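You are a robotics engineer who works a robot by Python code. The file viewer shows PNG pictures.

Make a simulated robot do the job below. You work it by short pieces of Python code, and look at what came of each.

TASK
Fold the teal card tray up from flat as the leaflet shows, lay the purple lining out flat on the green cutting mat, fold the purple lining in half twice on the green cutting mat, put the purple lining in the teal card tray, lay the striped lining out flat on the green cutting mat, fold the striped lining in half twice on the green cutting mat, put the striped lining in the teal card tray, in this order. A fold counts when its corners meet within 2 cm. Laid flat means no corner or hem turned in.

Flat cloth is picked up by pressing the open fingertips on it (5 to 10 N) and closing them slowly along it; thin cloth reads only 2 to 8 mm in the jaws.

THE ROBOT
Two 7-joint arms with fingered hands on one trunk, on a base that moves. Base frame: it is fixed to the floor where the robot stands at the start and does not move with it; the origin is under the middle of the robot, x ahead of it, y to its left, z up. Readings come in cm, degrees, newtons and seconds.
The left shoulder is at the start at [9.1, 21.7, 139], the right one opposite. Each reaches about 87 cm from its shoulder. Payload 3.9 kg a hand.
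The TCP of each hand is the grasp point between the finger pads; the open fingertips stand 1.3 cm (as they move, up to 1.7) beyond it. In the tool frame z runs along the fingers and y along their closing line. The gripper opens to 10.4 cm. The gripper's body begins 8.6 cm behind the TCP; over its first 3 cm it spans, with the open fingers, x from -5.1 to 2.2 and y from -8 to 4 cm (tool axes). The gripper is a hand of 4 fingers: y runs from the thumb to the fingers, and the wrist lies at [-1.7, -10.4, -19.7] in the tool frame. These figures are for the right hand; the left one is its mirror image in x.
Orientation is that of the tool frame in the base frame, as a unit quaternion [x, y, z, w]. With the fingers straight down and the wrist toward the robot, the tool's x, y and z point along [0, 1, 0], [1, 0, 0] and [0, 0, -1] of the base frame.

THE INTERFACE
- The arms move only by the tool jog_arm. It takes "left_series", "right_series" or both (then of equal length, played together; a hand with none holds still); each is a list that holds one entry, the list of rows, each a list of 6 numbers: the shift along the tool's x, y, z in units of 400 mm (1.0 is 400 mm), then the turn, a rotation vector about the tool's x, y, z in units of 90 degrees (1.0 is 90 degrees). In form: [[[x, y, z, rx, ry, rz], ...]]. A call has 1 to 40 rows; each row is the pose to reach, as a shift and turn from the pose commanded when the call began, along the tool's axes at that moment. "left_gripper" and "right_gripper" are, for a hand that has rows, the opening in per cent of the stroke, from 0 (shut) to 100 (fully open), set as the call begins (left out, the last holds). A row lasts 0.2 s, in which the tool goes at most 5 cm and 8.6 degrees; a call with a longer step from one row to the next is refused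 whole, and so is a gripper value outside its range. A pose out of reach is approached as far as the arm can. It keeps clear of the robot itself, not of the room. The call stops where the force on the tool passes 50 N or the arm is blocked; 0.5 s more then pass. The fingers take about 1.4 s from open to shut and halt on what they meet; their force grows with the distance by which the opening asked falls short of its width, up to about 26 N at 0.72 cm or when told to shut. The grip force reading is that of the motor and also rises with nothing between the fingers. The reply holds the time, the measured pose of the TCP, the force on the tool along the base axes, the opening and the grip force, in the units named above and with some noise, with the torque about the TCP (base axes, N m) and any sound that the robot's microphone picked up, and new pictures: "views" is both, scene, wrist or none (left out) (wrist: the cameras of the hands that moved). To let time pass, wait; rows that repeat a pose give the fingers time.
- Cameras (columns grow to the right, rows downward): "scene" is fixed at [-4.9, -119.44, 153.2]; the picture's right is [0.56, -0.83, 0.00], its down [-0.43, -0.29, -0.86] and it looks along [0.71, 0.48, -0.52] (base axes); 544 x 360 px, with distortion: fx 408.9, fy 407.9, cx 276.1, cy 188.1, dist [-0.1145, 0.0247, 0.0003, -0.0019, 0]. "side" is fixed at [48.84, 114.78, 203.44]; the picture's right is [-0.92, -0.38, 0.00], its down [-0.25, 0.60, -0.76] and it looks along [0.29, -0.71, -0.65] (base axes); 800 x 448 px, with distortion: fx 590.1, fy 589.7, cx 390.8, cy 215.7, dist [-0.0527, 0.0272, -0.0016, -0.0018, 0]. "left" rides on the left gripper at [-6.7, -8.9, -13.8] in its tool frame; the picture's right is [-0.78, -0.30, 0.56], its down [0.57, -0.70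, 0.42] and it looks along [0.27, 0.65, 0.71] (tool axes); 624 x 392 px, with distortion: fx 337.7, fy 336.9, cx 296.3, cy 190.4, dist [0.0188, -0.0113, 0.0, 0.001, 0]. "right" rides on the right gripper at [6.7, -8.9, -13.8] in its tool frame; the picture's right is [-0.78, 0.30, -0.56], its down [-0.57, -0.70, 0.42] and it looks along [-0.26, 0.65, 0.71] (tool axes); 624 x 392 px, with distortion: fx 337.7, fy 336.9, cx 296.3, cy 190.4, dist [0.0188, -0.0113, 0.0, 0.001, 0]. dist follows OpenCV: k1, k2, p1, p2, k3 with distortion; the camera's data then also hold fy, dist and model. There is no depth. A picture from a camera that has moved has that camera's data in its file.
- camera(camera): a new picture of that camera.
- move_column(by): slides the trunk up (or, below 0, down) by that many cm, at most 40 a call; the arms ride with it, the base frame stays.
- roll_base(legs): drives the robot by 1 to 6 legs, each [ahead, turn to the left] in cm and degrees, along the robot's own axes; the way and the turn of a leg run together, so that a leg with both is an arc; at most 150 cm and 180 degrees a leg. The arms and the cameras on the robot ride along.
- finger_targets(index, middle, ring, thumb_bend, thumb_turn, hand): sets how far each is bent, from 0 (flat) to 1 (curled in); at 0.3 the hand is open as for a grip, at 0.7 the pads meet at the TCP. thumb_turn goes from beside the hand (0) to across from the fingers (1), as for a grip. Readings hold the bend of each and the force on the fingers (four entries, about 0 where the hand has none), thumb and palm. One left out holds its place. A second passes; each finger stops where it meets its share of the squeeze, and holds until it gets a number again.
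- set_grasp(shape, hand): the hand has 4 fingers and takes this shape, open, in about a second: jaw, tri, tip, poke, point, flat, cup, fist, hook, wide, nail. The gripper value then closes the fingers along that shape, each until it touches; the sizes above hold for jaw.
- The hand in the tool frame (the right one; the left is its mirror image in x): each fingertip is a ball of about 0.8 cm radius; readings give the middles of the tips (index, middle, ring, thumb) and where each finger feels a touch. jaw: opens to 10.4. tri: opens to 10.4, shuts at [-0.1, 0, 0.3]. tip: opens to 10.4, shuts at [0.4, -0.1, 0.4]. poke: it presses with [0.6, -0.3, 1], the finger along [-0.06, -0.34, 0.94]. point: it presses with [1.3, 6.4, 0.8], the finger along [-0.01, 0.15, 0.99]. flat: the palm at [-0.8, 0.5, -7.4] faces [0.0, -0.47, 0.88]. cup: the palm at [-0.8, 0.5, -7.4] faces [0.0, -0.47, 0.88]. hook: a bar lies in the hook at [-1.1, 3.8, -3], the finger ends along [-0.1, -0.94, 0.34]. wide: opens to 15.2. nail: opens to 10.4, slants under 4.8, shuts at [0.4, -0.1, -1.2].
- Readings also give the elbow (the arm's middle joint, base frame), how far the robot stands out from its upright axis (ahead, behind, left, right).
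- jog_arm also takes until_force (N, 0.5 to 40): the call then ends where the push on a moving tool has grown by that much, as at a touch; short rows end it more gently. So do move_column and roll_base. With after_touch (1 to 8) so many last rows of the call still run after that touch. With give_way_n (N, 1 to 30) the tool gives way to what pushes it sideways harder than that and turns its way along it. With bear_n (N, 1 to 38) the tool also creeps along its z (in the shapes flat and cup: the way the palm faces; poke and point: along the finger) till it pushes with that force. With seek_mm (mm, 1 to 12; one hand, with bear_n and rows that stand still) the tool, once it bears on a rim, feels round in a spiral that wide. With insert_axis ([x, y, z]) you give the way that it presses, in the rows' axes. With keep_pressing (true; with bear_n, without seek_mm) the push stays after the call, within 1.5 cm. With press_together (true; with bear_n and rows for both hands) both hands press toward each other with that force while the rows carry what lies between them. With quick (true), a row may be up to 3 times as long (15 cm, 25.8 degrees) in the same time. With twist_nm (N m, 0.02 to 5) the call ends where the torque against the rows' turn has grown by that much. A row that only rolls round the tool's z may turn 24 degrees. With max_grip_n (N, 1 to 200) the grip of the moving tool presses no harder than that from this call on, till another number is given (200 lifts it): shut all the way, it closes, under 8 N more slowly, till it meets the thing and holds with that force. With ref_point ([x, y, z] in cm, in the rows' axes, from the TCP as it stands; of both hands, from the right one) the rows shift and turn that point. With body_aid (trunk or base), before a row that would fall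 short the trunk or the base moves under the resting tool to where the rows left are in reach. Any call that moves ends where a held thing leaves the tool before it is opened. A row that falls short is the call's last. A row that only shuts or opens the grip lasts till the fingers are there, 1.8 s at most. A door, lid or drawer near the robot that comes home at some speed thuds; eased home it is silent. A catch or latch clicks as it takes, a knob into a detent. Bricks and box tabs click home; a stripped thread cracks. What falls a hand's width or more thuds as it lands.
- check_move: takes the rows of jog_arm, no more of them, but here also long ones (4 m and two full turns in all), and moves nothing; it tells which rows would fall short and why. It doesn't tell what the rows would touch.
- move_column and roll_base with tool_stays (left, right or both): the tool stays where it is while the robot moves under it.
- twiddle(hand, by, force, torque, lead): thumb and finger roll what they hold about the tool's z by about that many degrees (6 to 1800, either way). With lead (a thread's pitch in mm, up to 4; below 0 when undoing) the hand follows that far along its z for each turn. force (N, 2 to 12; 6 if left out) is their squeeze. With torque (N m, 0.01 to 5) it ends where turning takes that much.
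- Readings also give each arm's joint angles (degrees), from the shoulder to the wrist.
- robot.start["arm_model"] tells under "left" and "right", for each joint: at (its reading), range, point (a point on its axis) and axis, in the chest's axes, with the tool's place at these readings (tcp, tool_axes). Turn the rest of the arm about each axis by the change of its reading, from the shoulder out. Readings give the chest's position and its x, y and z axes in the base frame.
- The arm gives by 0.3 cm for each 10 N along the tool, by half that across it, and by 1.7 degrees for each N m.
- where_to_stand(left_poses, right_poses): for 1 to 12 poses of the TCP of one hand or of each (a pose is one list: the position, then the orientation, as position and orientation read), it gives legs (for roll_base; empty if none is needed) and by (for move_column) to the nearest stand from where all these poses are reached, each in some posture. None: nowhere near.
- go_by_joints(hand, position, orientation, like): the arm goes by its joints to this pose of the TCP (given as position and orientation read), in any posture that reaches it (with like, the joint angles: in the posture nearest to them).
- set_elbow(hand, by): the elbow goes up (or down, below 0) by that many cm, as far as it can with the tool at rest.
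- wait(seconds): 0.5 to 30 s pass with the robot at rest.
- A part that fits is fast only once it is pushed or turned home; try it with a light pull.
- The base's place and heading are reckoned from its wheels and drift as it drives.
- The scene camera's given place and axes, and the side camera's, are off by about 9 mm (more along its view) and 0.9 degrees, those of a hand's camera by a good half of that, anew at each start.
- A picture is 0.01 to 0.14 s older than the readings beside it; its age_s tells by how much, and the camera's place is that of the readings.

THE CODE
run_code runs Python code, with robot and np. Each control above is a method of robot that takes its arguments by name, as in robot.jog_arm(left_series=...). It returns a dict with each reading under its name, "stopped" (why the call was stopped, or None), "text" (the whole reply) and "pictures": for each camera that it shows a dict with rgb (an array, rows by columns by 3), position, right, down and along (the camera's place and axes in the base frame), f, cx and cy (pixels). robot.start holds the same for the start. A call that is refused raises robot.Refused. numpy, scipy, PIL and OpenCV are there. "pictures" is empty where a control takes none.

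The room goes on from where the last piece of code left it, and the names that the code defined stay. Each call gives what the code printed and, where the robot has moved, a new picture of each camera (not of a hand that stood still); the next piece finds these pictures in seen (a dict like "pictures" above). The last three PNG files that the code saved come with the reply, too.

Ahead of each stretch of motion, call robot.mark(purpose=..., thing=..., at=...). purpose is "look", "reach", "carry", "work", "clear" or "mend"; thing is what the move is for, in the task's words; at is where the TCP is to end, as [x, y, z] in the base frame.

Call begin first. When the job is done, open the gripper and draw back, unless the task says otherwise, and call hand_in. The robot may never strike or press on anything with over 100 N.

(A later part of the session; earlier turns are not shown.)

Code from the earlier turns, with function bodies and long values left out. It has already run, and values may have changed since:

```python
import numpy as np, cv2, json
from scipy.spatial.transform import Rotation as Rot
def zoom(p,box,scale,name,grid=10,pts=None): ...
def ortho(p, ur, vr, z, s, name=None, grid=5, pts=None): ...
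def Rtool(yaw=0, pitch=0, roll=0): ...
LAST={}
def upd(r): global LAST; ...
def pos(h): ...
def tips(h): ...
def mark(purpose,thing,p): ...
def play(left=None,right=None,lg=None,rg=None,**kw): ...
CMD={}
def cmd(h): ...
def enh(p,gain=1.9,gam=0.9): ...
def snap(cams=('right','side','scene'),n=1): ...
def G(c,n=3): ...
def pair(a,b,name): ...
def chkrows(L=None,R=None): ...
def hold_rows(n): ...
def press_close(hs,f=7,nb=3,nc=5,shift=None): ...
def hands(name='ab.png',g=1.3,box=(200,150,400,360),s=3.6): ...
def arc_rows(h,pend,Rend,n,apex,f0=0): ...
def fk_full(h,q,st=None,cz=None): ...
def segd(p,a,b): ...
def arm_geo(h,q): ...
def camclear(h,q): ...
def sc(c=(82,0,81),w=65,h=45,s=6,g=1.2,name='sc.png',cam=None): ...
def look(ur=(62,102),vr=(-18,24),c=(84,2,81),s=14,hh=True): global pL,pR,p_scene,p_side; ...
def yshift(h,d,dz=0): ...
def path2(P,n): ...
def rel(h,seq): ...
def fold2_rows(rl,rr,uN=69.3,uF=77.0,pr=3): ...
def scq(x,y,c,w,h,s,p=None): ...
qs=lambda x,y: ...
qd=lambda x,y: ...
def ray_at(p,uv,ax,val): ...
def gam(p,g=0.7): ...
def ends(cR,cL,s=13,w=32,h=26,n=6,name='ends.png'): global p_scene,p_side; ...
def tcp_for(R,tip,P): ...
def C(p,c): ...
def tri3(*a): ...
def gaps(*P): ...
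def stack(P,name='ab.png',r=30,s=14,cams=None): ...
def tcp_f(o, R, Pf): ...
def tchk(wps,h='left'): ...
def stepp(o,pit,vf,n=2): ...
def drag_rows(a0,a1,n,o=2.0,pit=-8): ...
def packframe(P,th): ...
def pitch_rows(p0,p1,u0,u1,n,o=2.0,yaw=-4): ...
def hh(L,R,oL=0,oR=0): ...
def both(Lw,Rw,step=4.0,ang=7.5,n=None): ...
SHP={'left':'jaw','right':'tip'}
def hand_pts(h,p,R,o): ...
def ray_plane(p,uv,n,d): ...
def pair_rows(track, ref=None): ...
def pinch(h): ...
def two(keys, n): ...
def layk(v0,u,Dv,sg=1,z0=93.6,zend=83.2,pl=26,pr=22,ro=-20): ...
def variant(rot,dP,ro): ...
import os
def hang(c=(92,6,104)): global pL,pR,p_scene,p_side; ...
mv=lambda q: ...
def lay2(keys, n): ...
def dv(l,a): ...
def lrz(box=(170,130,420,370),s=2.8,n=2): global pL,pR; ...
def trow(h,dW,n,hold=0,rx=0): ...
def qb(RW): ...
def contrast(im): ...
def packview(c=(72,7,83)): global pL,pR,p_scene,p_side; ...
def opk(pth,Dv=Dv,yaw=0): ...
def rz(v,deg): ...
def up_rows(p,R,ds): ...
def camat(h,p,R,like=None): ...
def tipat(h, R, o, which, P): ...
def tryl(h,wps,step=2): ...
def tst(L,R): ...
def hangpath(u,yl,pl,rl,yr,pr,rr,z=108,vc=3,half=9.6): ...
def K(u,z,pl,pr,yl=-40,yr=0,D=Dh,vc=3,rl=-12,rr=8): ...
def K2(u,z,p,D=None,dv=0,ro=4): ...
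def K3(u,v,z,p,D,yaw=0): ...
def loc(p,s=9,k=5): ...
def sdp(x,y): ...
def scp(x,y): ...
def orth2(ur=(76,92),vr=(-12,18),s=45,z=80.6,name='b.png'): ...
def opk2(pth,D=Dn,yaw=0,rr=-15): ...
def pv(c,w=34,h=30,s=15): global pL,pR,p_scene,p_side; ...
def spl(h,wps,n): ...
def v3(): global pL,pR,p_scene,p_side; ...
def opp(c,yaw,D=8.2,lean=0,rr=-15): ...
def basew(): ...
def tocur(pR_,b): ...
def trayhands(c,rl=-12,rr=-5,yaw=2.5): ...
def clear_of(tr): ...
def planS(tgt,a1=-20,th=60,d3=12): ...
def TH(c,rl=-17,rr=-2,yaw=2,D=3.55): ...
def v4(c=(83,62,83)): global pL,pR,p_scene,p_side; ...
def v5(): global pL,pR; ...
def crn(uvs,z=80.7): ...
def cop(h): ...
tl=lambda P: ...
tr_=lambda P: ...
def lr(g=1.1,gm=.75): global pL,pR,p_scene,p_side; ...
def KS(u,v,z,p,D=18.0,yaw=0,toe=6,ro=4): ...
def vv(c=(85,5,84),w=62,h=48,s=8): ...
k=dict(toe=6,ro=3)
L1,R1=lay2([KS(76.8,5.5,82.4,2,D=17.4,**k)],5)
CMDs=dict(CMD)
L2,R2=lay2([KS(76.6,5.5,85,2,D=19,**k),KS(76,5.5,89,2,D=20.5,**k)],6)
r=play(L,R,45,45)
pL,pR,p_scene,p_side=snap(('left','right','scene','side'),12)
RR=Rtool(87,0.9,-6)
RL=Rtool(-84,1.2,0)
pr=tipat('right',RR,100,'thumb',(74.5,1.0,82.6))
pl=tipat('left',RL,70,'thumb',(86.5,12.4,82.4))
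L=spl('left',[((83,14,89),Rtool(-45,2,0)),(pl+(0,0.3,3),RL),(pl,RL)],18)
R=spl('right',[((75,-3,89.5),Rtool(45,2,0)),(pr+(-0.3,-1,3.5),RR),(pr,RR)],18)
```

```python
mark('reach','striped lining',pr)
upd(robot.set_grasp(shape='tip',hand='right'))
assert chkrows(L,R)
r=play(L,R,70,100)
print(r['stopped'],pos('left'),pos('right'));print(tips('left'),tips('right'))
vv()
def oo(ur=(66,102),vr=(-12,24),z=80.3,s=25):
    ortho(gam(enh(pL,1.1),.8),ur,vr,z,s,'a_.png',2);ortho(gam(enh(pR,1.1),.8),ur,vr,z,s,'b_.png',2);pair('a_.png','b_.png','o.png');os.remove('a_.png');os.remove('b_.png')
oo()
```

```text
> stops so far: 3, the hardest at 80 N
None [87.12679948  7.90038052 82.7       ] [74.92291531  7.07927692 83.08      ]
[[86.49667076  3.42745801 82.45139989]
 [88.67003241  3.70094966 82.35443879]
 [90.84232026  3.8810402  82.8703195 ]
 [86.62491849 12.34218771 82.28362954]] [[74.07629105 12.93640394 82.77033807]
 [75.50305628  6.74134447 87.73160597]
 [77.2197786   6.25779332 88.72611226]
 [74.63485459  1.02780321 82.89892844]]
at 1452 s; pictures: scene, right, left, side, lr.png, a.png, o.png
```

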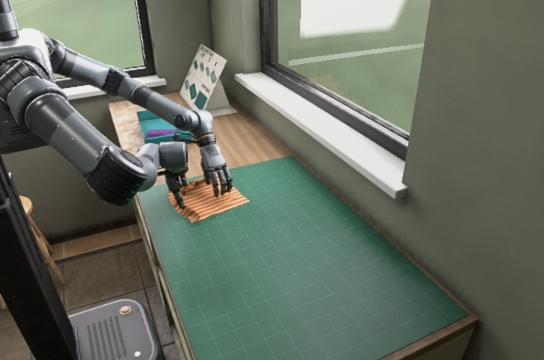

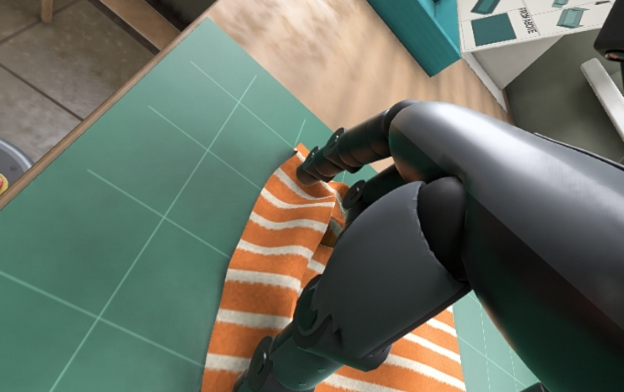

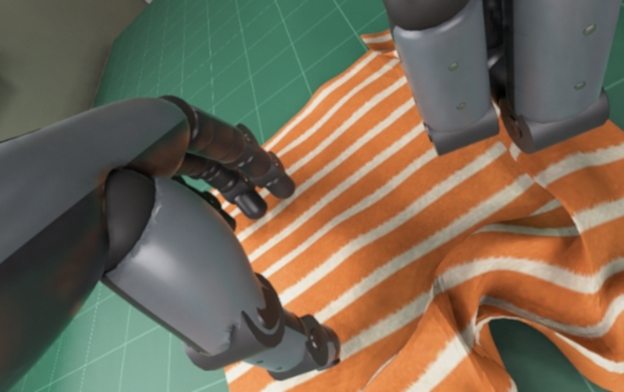

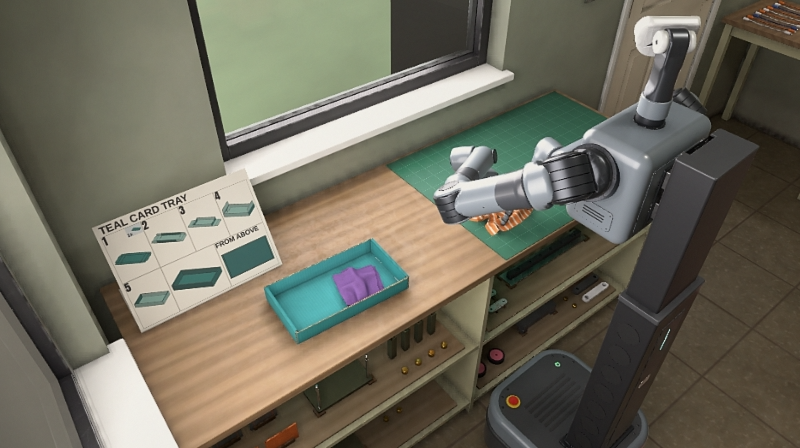

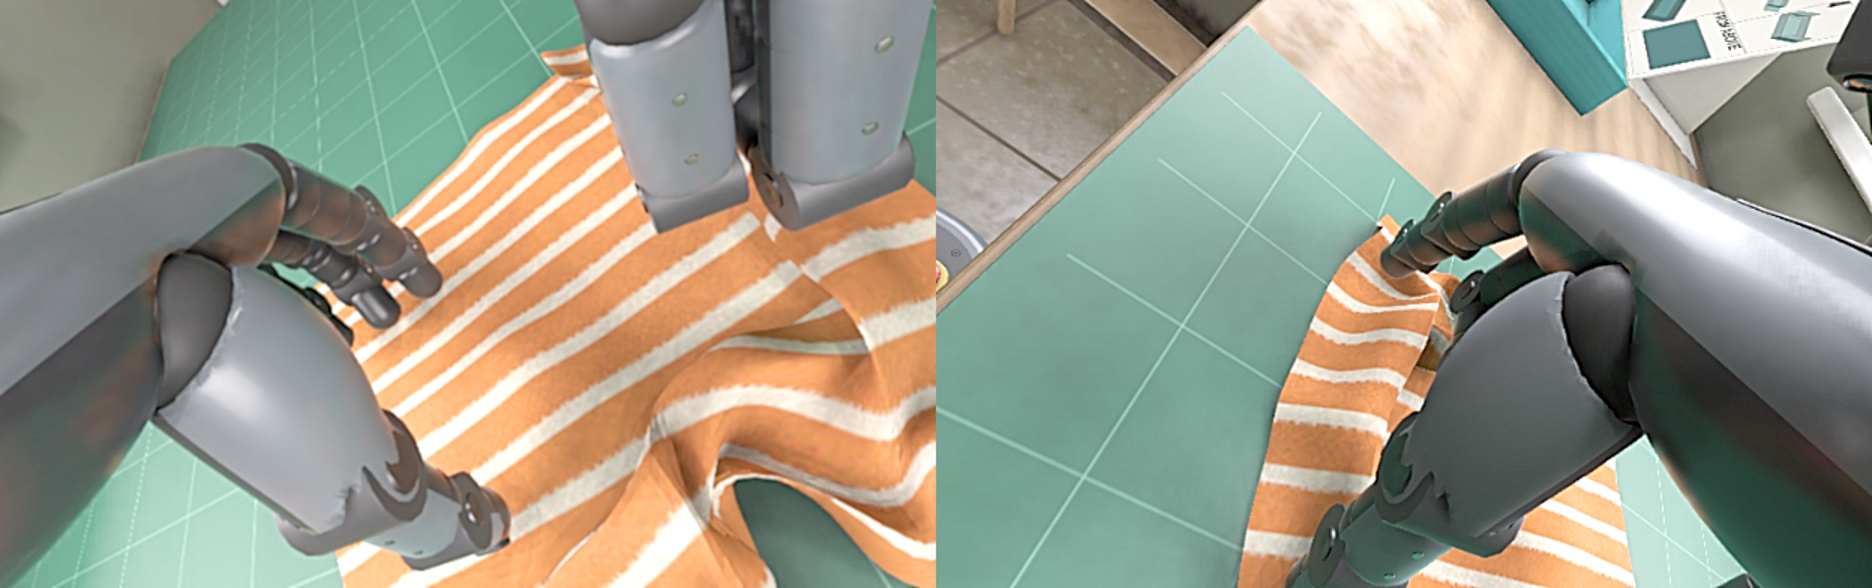

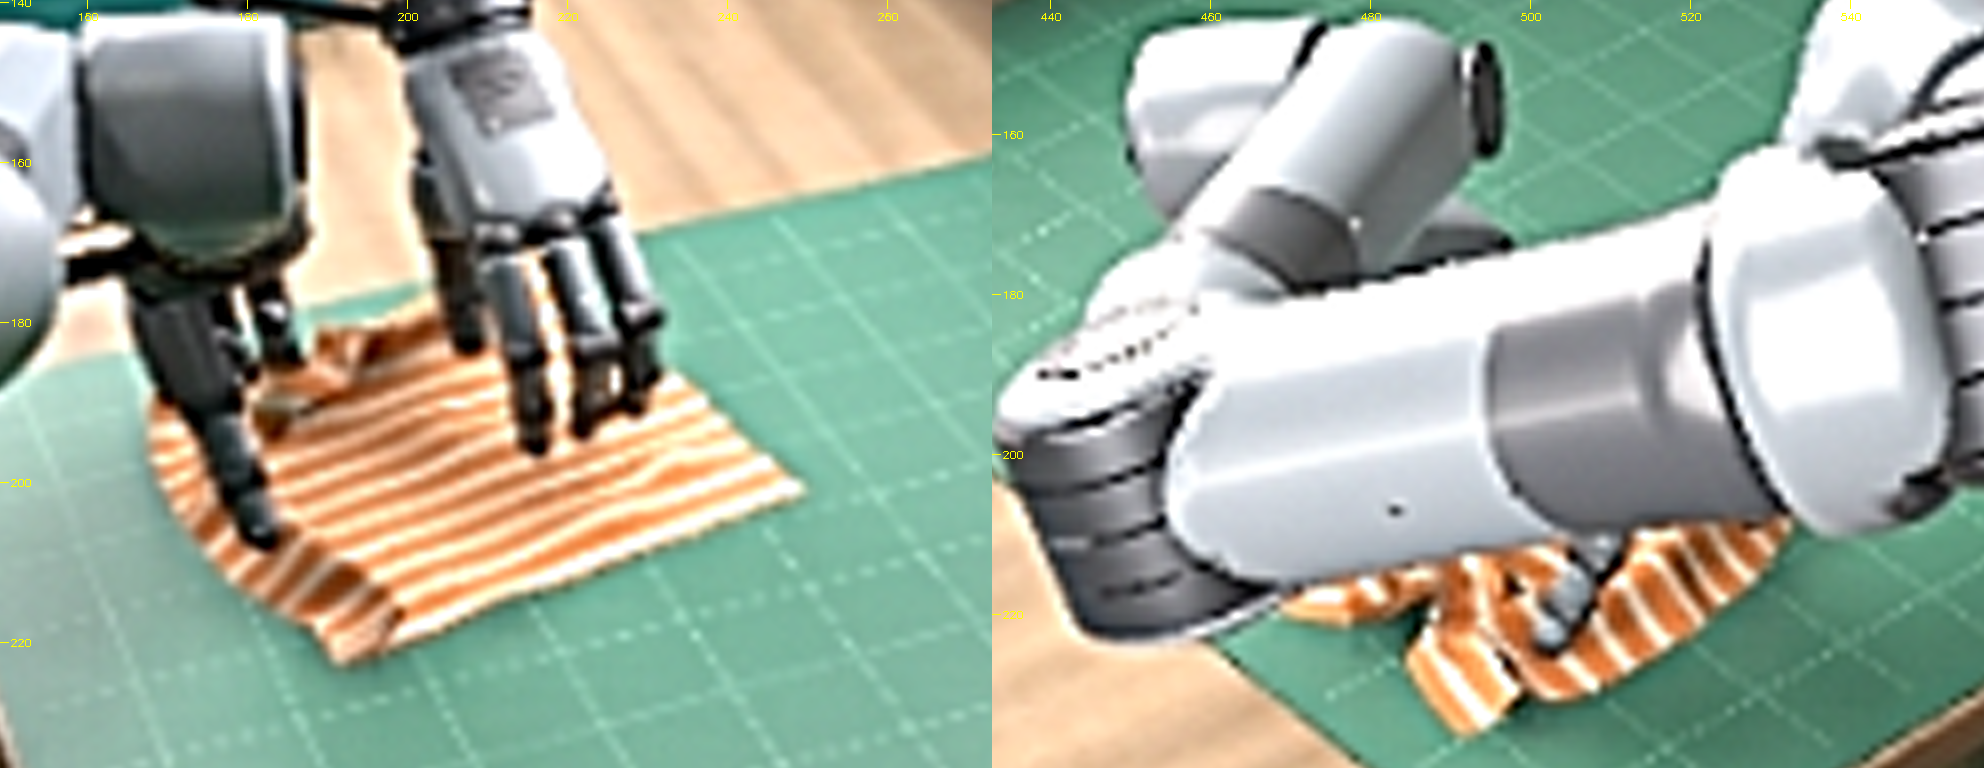

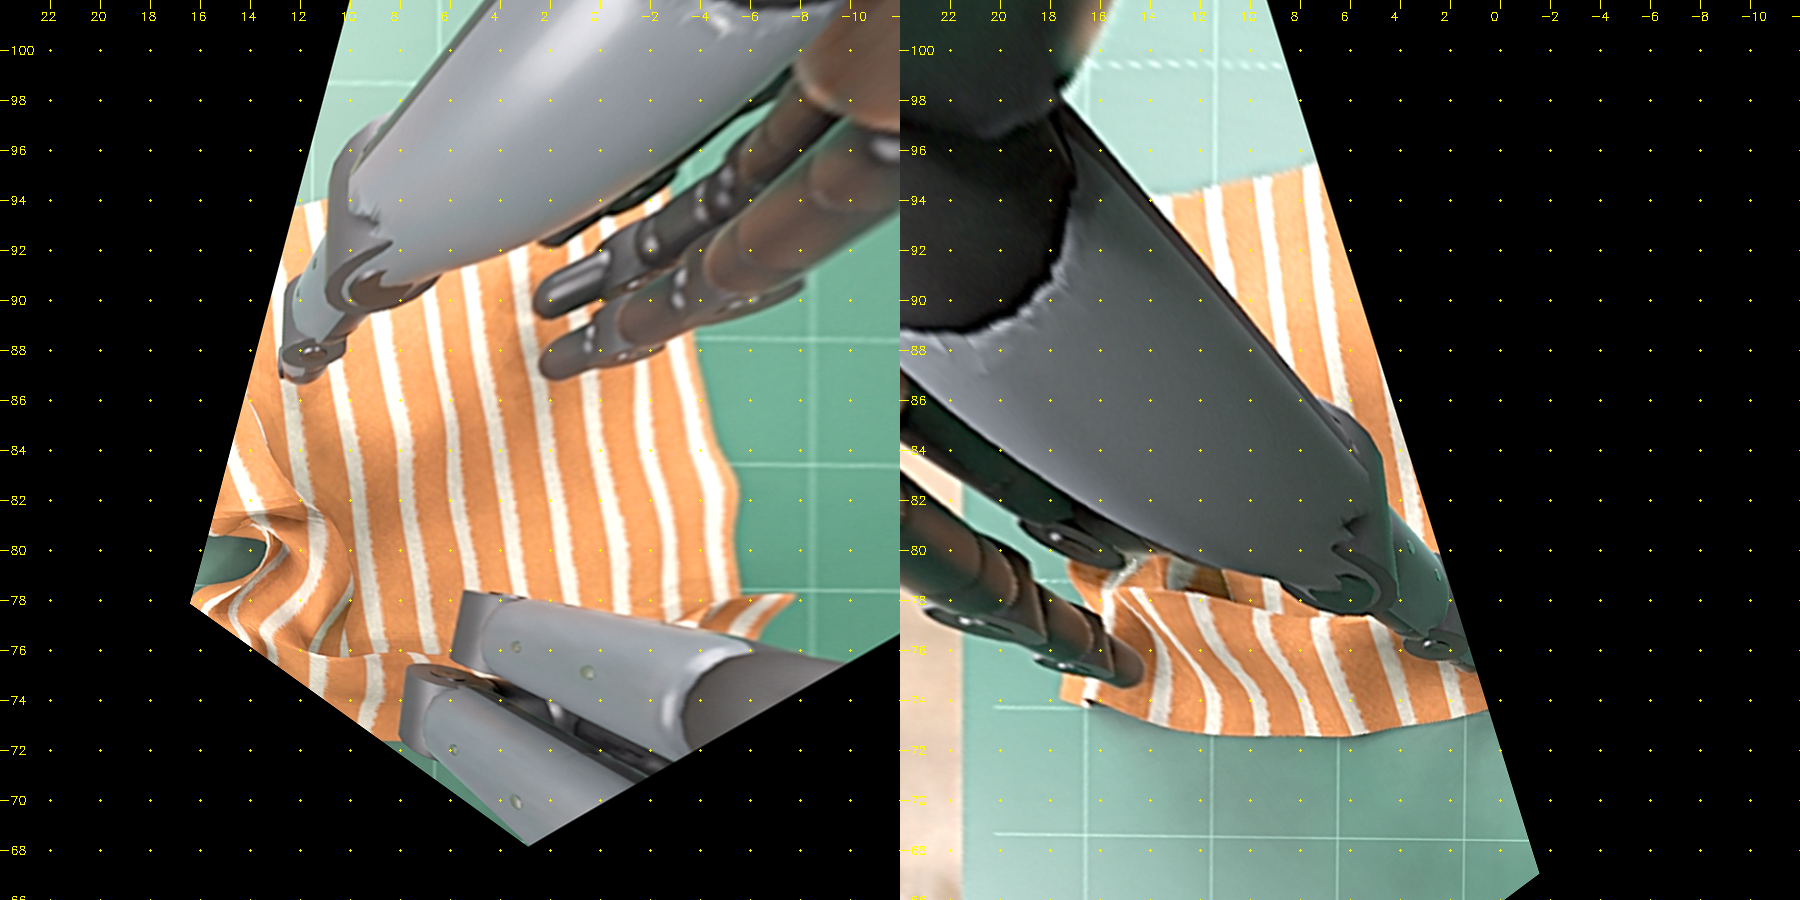

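```python
mark('work','striped lining',(92,7,81.5))
pl,RL=cmd('left');pr,RR=cmd('right')
L=[(pl+np.array((0,0,-0.95))*k/3,RL) for k in (1,2,3)];R=[(pr+np.array((-0.15,0,-1.4))*k/3,RR) for k in (1,2,3)]
r=play(L,R)
print(tips('left')[:,2],tips('right')[:,2],cop('left'),cop('right'))
pl,RL=cmd('left');pr,RR=cmd('right')
n=10
L=[(pl,RL)]*3+[(pl+np.array((4.9,-0.9,0))*k/n,Rot.from_euler('z',-5*k/n,degrees=True)*RL) for k in range(1,n+1)];R=[(pr,RR)]*len(L)
assert chkrows(L,R)
r=play(L,R,bear_n=4);CMD['left']=CMD['right']=None
print(r['stopped'],pos('left'),pos('right'),cop('left'),cop('right'))
vv();oo()
```

```text
> stops so far: 3, the hardest at 80 N
[81.36146369 81.26444263 81.78026439 81.1935958 ] [81.36098584 86.32154841 87.31593873 81.48830331] (array([0.3, 0.2, 0.1]), array([  6.4, -31. ])) (array([ 0.3, -0.1,  0.5]), array([-0.6,  8.9]))
  > stops so far: 3, the hardest at 80 N
None [91.85758787  6.89771347 81.6       ] [74.68908366  7.38295893 81.55      ] (array([-0.8, -0.1,  3.3]), array([0.5, 4.5])) (array([0.8, 0.2, 4.9]), array([-1.1,  5.5]))
at 1458 s; pictures: scene, right, left, side, lr.png, a.png, o.png
```

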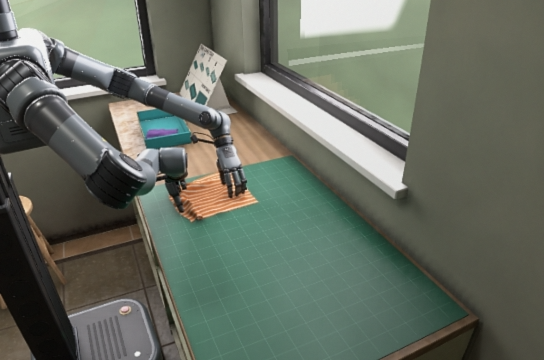

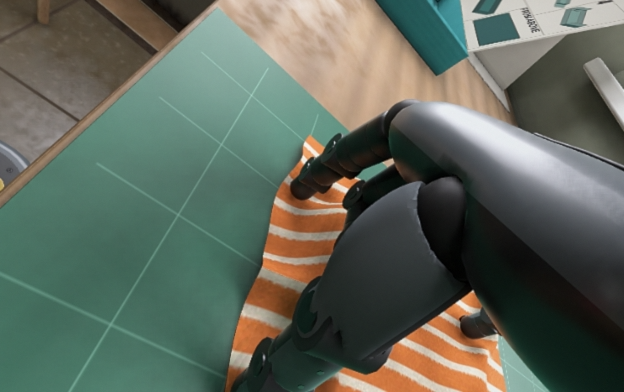

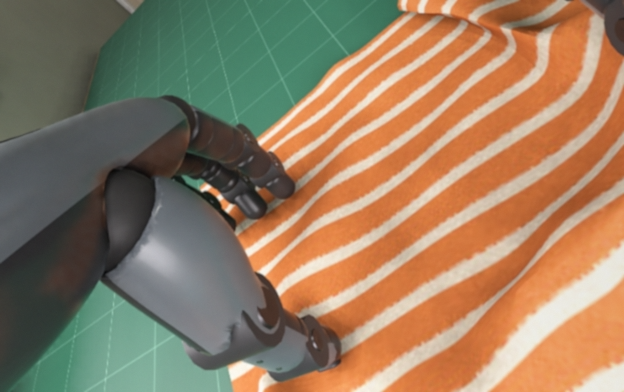

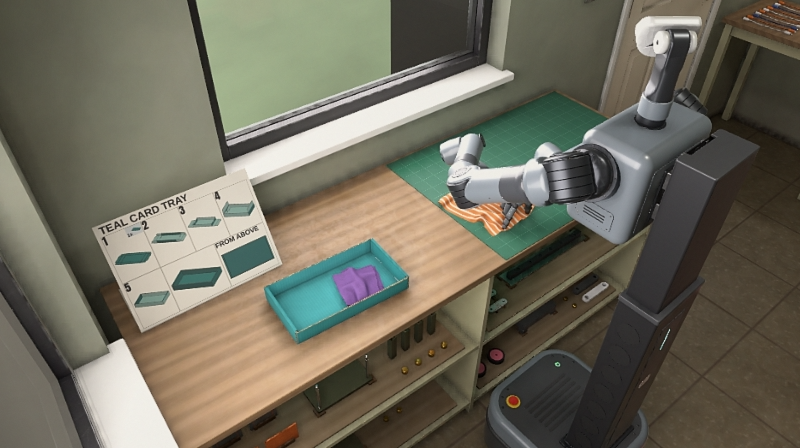

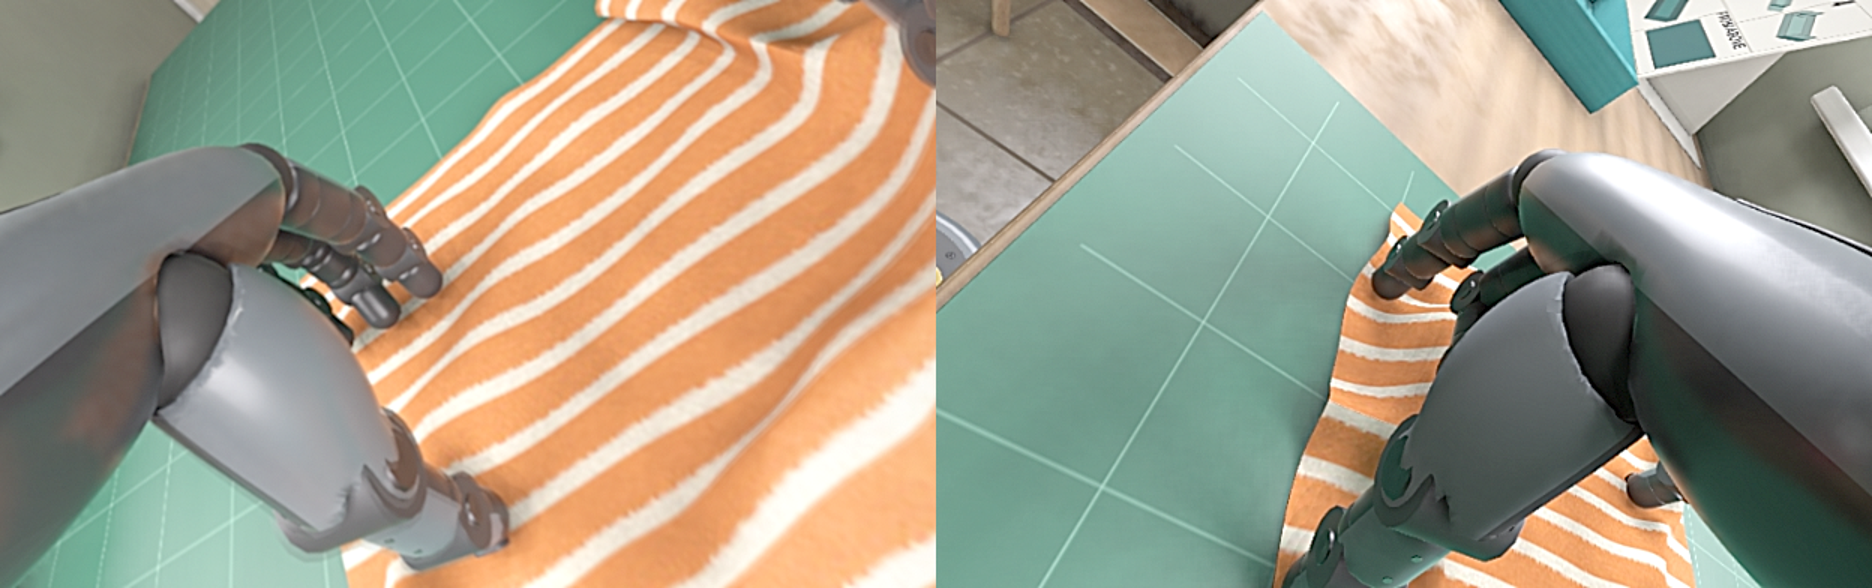

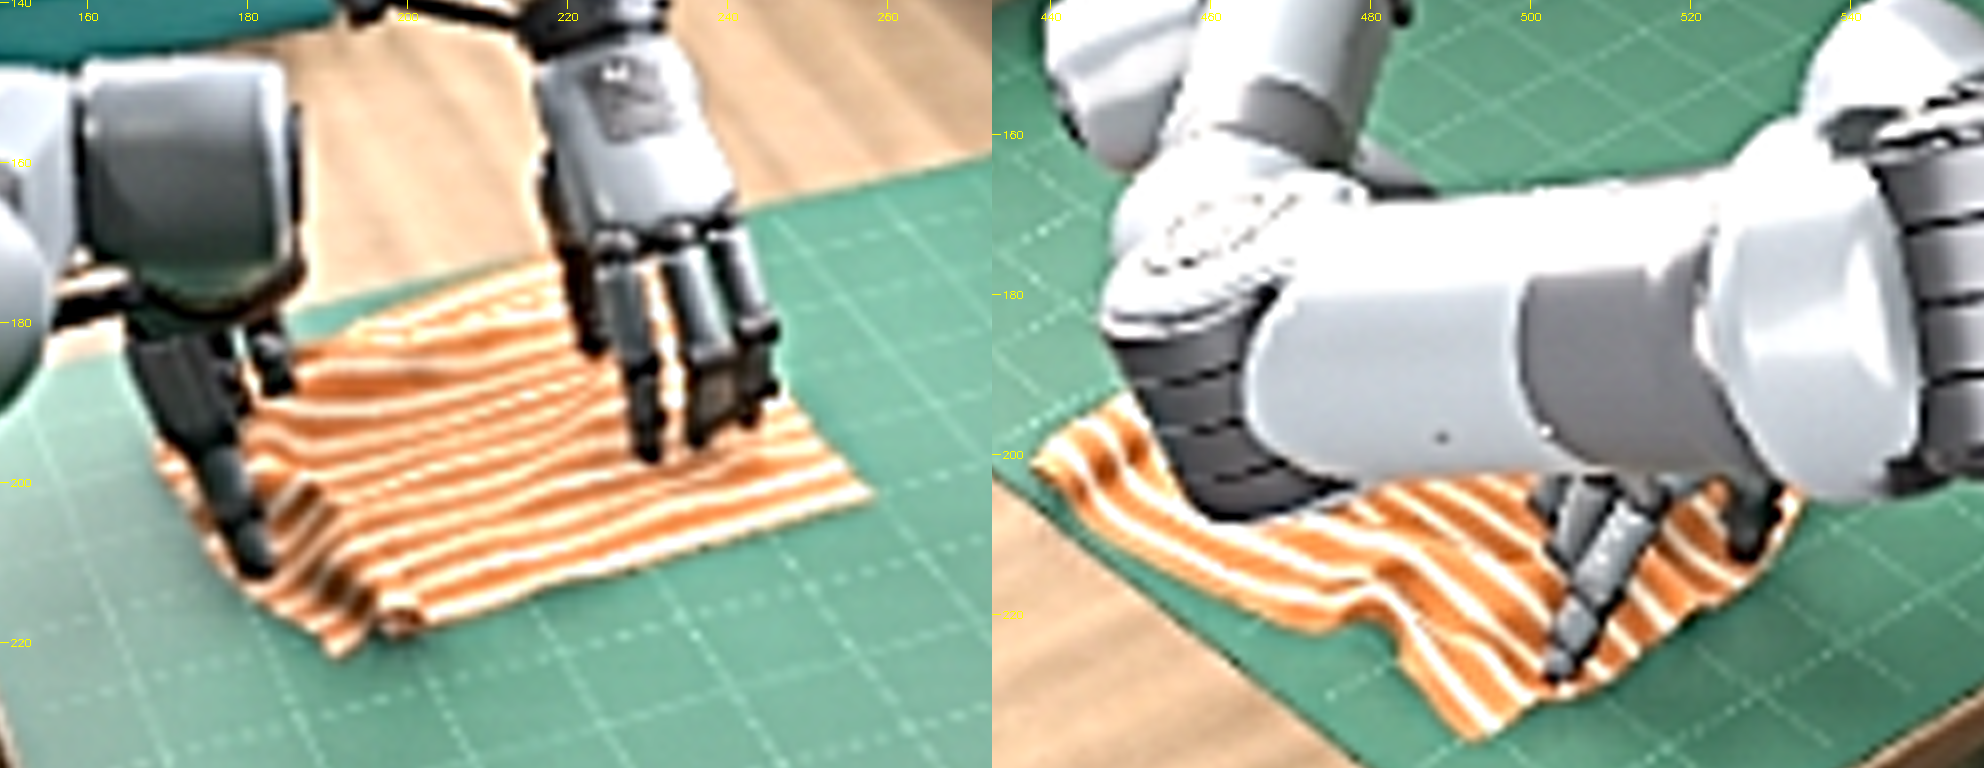

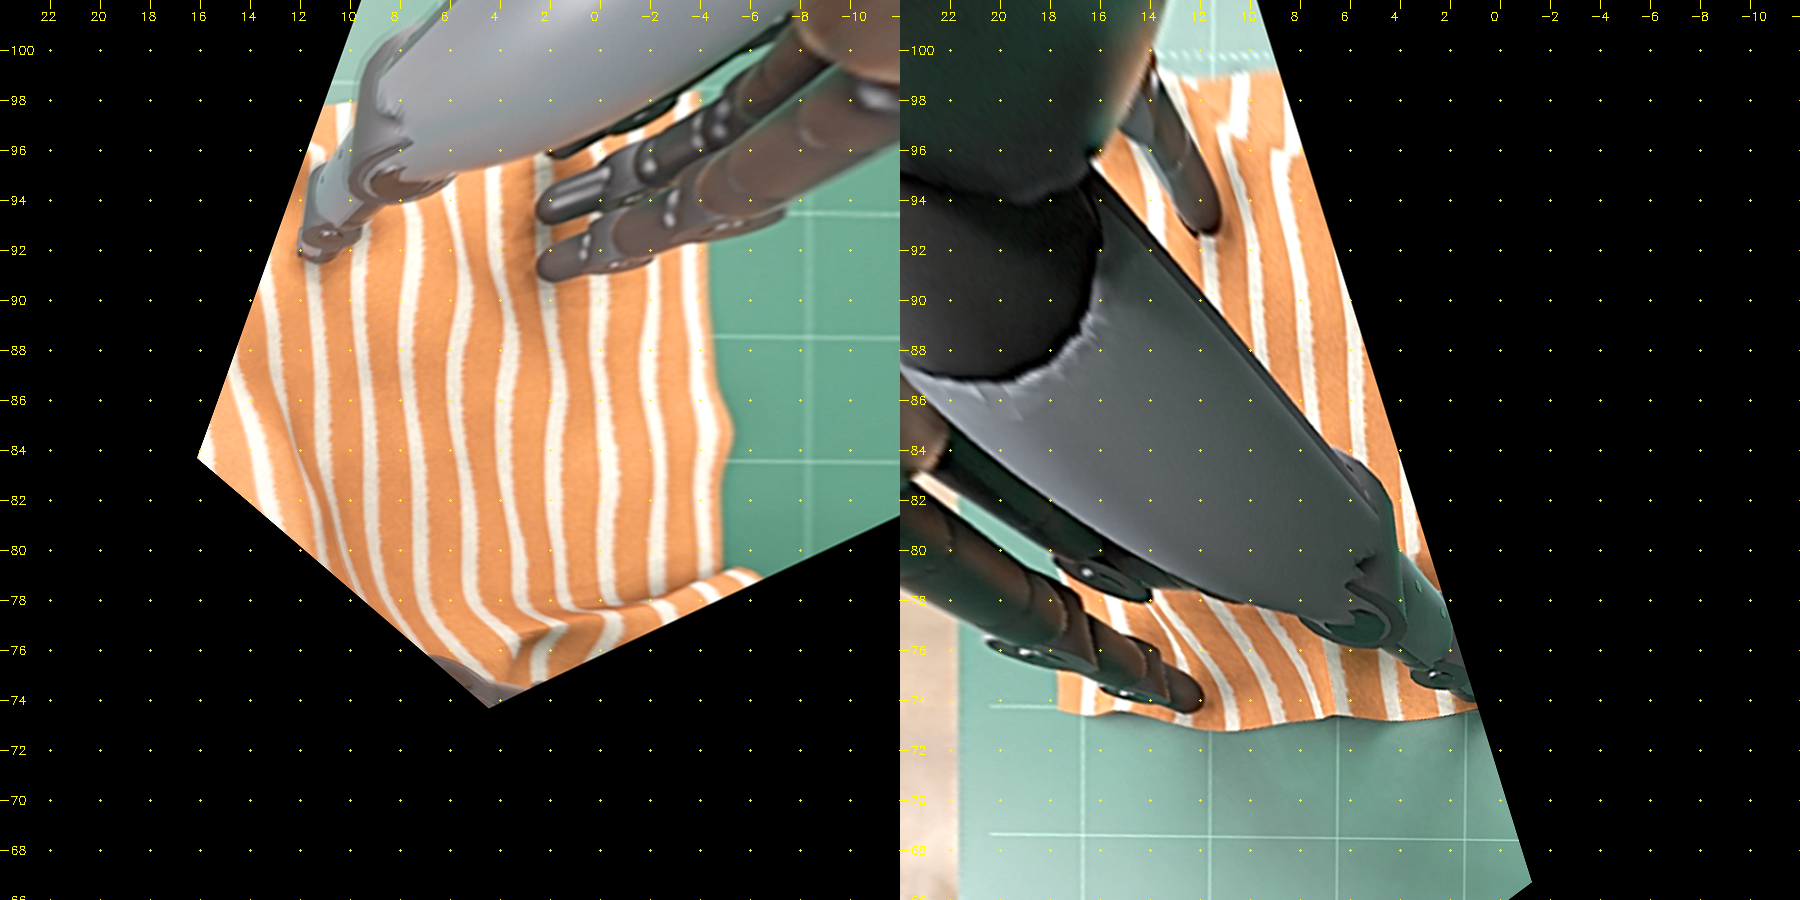

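```python
pl,RL=cmd('left');pr,RR=cmd('right');print(pl,pr)
n=5
rxm=lambda a:Rot.from_euler('x',a,degrees=True)
print((RL*rxm(1)).apply((0,5,0))-RL.apply((0,5,0)))
L=[(pl,RL*rxm(0.5*k)) for k in (1,2,3)];R=[(pr,RR*rxm(-0.3*k)) for k in (1,2,3)]
L+=[(pl+np.array((1.1,-0.6,0))*k/n,Rot.from_euler('z',3.5*k/n,degrees=True)*RL*rxm(1.5)) for k in range(1,n+1)];R+=[R[-1]]*n
assert chkrows(L,R)
r=play(L,R,bear_n=4);CMD['left']=CMD['right']=None
print(r['stopped'],pos('left'),pos('right'),cop('left'),cop('right'))
vv();oo()
```

```text
[91.86884325  6.8979325  81.50107874] [74.68512056  7.38084447 81.40529108]
[-0.00021736 -0.00166065 -0.08724928]
  > stops so far: 3, the hardest at 80 N
None [92.91555292  6.30889265 81.71      ] [74.64406807  7.2412776  81.52      ] (array([-0.9,  0.6,  4.4]), array([ 1. , -4.9])) (array([-1. ,  0.1,  3.4]), array([-1.1,  3.1]))
at 1469 s; pictures: scene, right, left, side, lr.png, a.png, o.png
```

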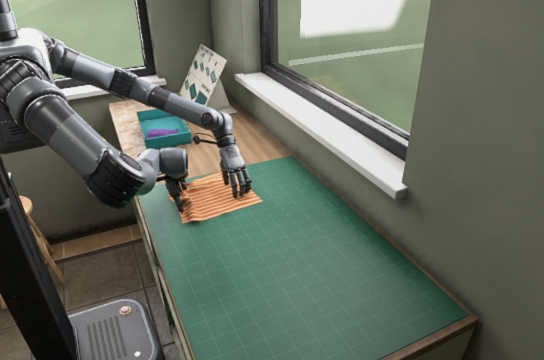

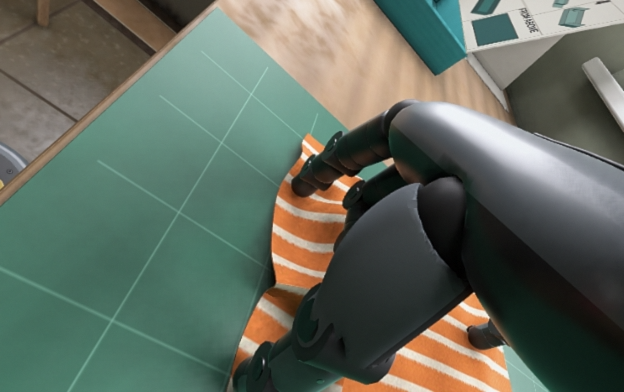

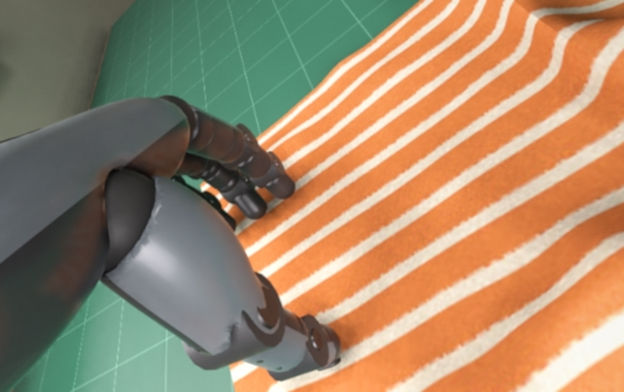

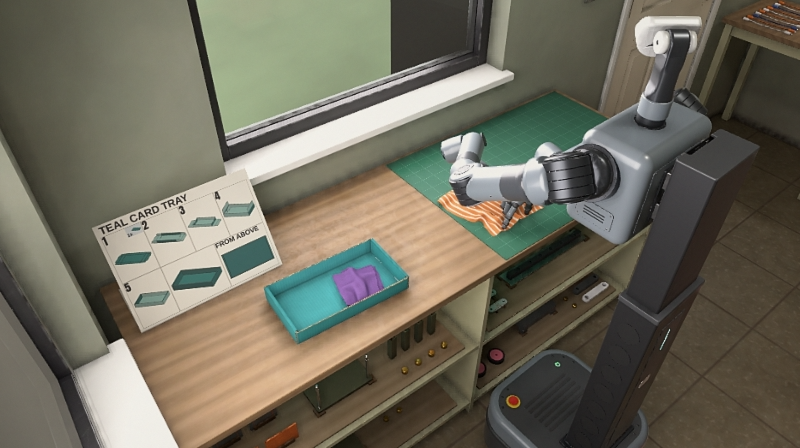

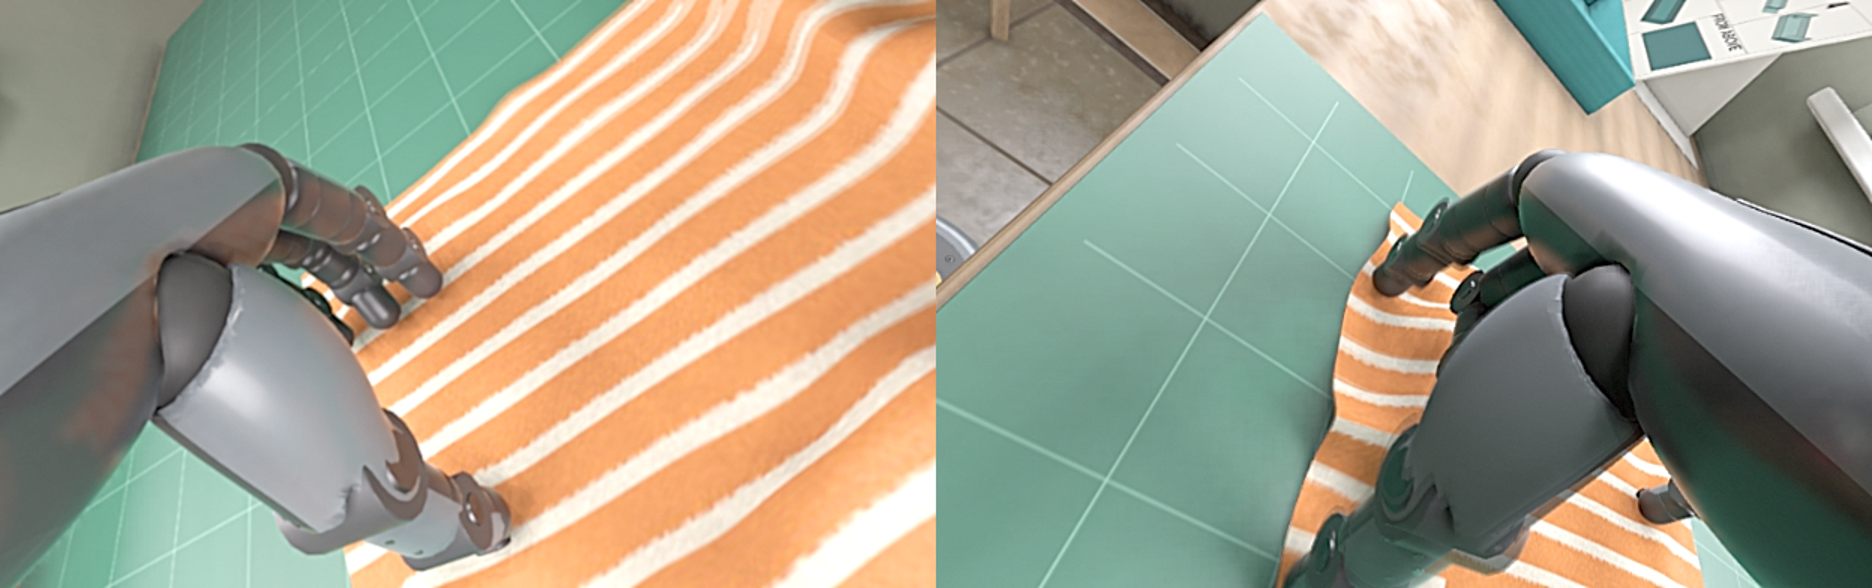

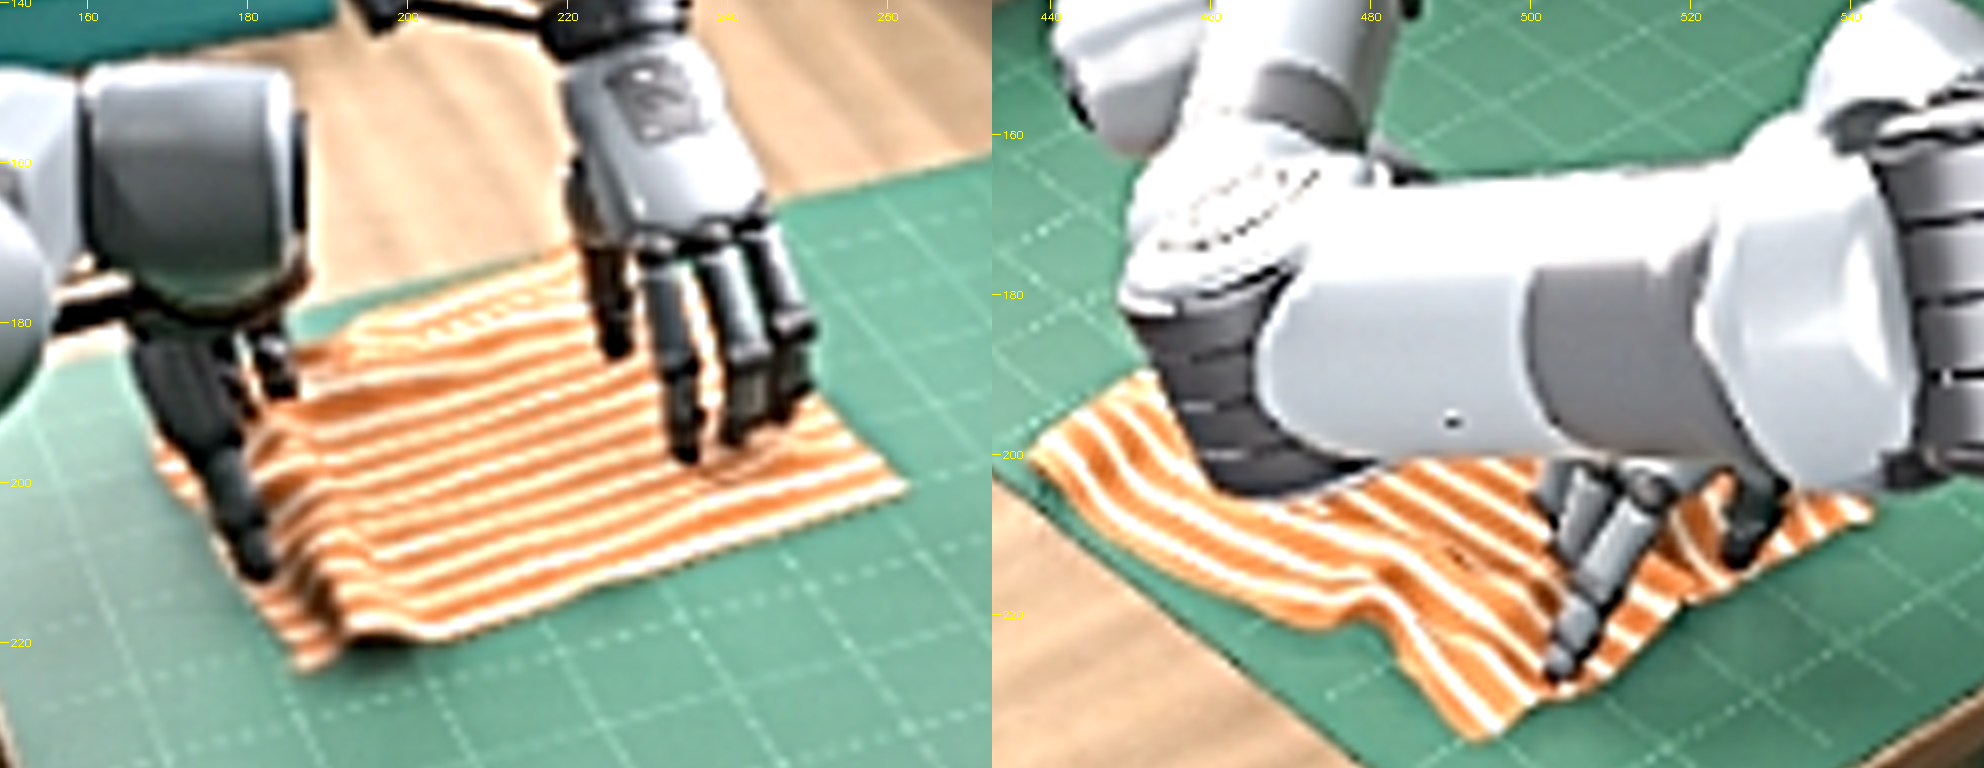

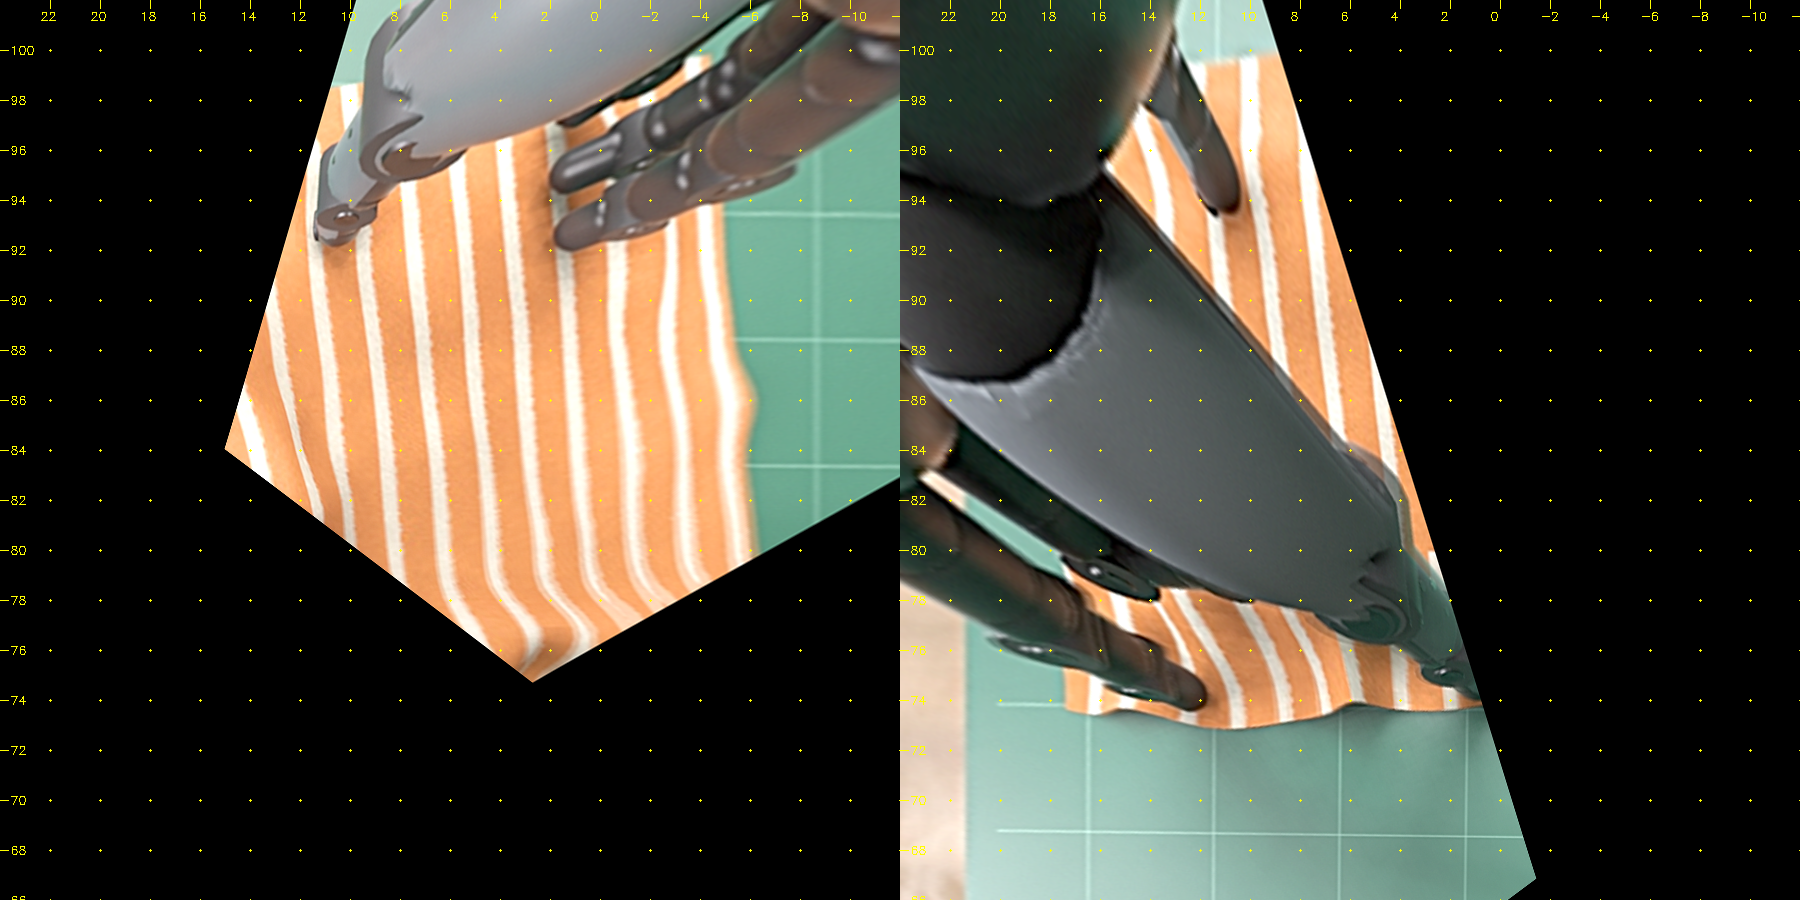

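```python
pl,RL=cmd('left');pr,RR=cmd('right')
n=5
L=[(pl+np.array((0.9,-0.2,0))*k/n,RL*rxm(-0.5*min(1,k/2))) for k in range(1,n+1)];R=[(pr,RR*rxm(-0.4*min(1,k/2))) for k in range(1,n+1)]
assert chkrows(L,R)
r=play(L,R,bear_n=4);CMD['left']=CMD['right']=None
print(r['stopped'],pos('left'),pos('right'),cop('left'),cop('right'))
pl,RL=cmd('left');pr,RR=cmd('right')
m,d,Rl,Rr=KS(78,6,91,1.5,D=21,yaw=4,toe=2,ro=6)
L=spl('left',[(pl+(0,0,2.5),RL),((89,12,88),Rtool(-55,2,-2)),(np.array(m)+d/2,Rl)],18)
R=spl('right',[(pr+(0,0,2.5),RR),((75.5,1,88),Rtool(55,2,0)),(np.array(m)-d/2,Rr)],18)
tst(L,R);print([x[0] for x in hh(L,R,7.3,10.4)])
assert chkrows(L,R) and min(hh(L,R,7.3,10.4))[0]>1.5
mark('clear','striped lining',m)
r=play(L,R,45,None)
print(r['stopped'],pos('left'),pos('right'))
vv();oo((68,104),(-12,24))
```

```text
> stops so far: 3, the hardest at 80 N
None [93.82983786  6.08757153 81.54      ] [74.60168951  7.27450496 81.55      ] (array([-1.1,  1. ,  3.2]), array([ 0.7, -1.8])) (array([0.2, 0.6, 3.9]), array([-0.6,  2.6]))
18 [] (5.2, 39, 39) 21.0
[6.9, 6.7, 6.1, 5.9, 6.6, 7.5, 7.9, 8.5, 8.4, 7.9, 8.0, 8.6, 9.8, 9.1, 7.9, 6.8, 5.9, 5.2]
  > stops so far: 3, the hardest at 80 N
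None [77.31003582 16.38073141 91.08      ] [78.89890749 -4.62502939 90.9       ]
at 1478 s; pictures: scene, right, left, side, lr.png, a.png, o.png
```

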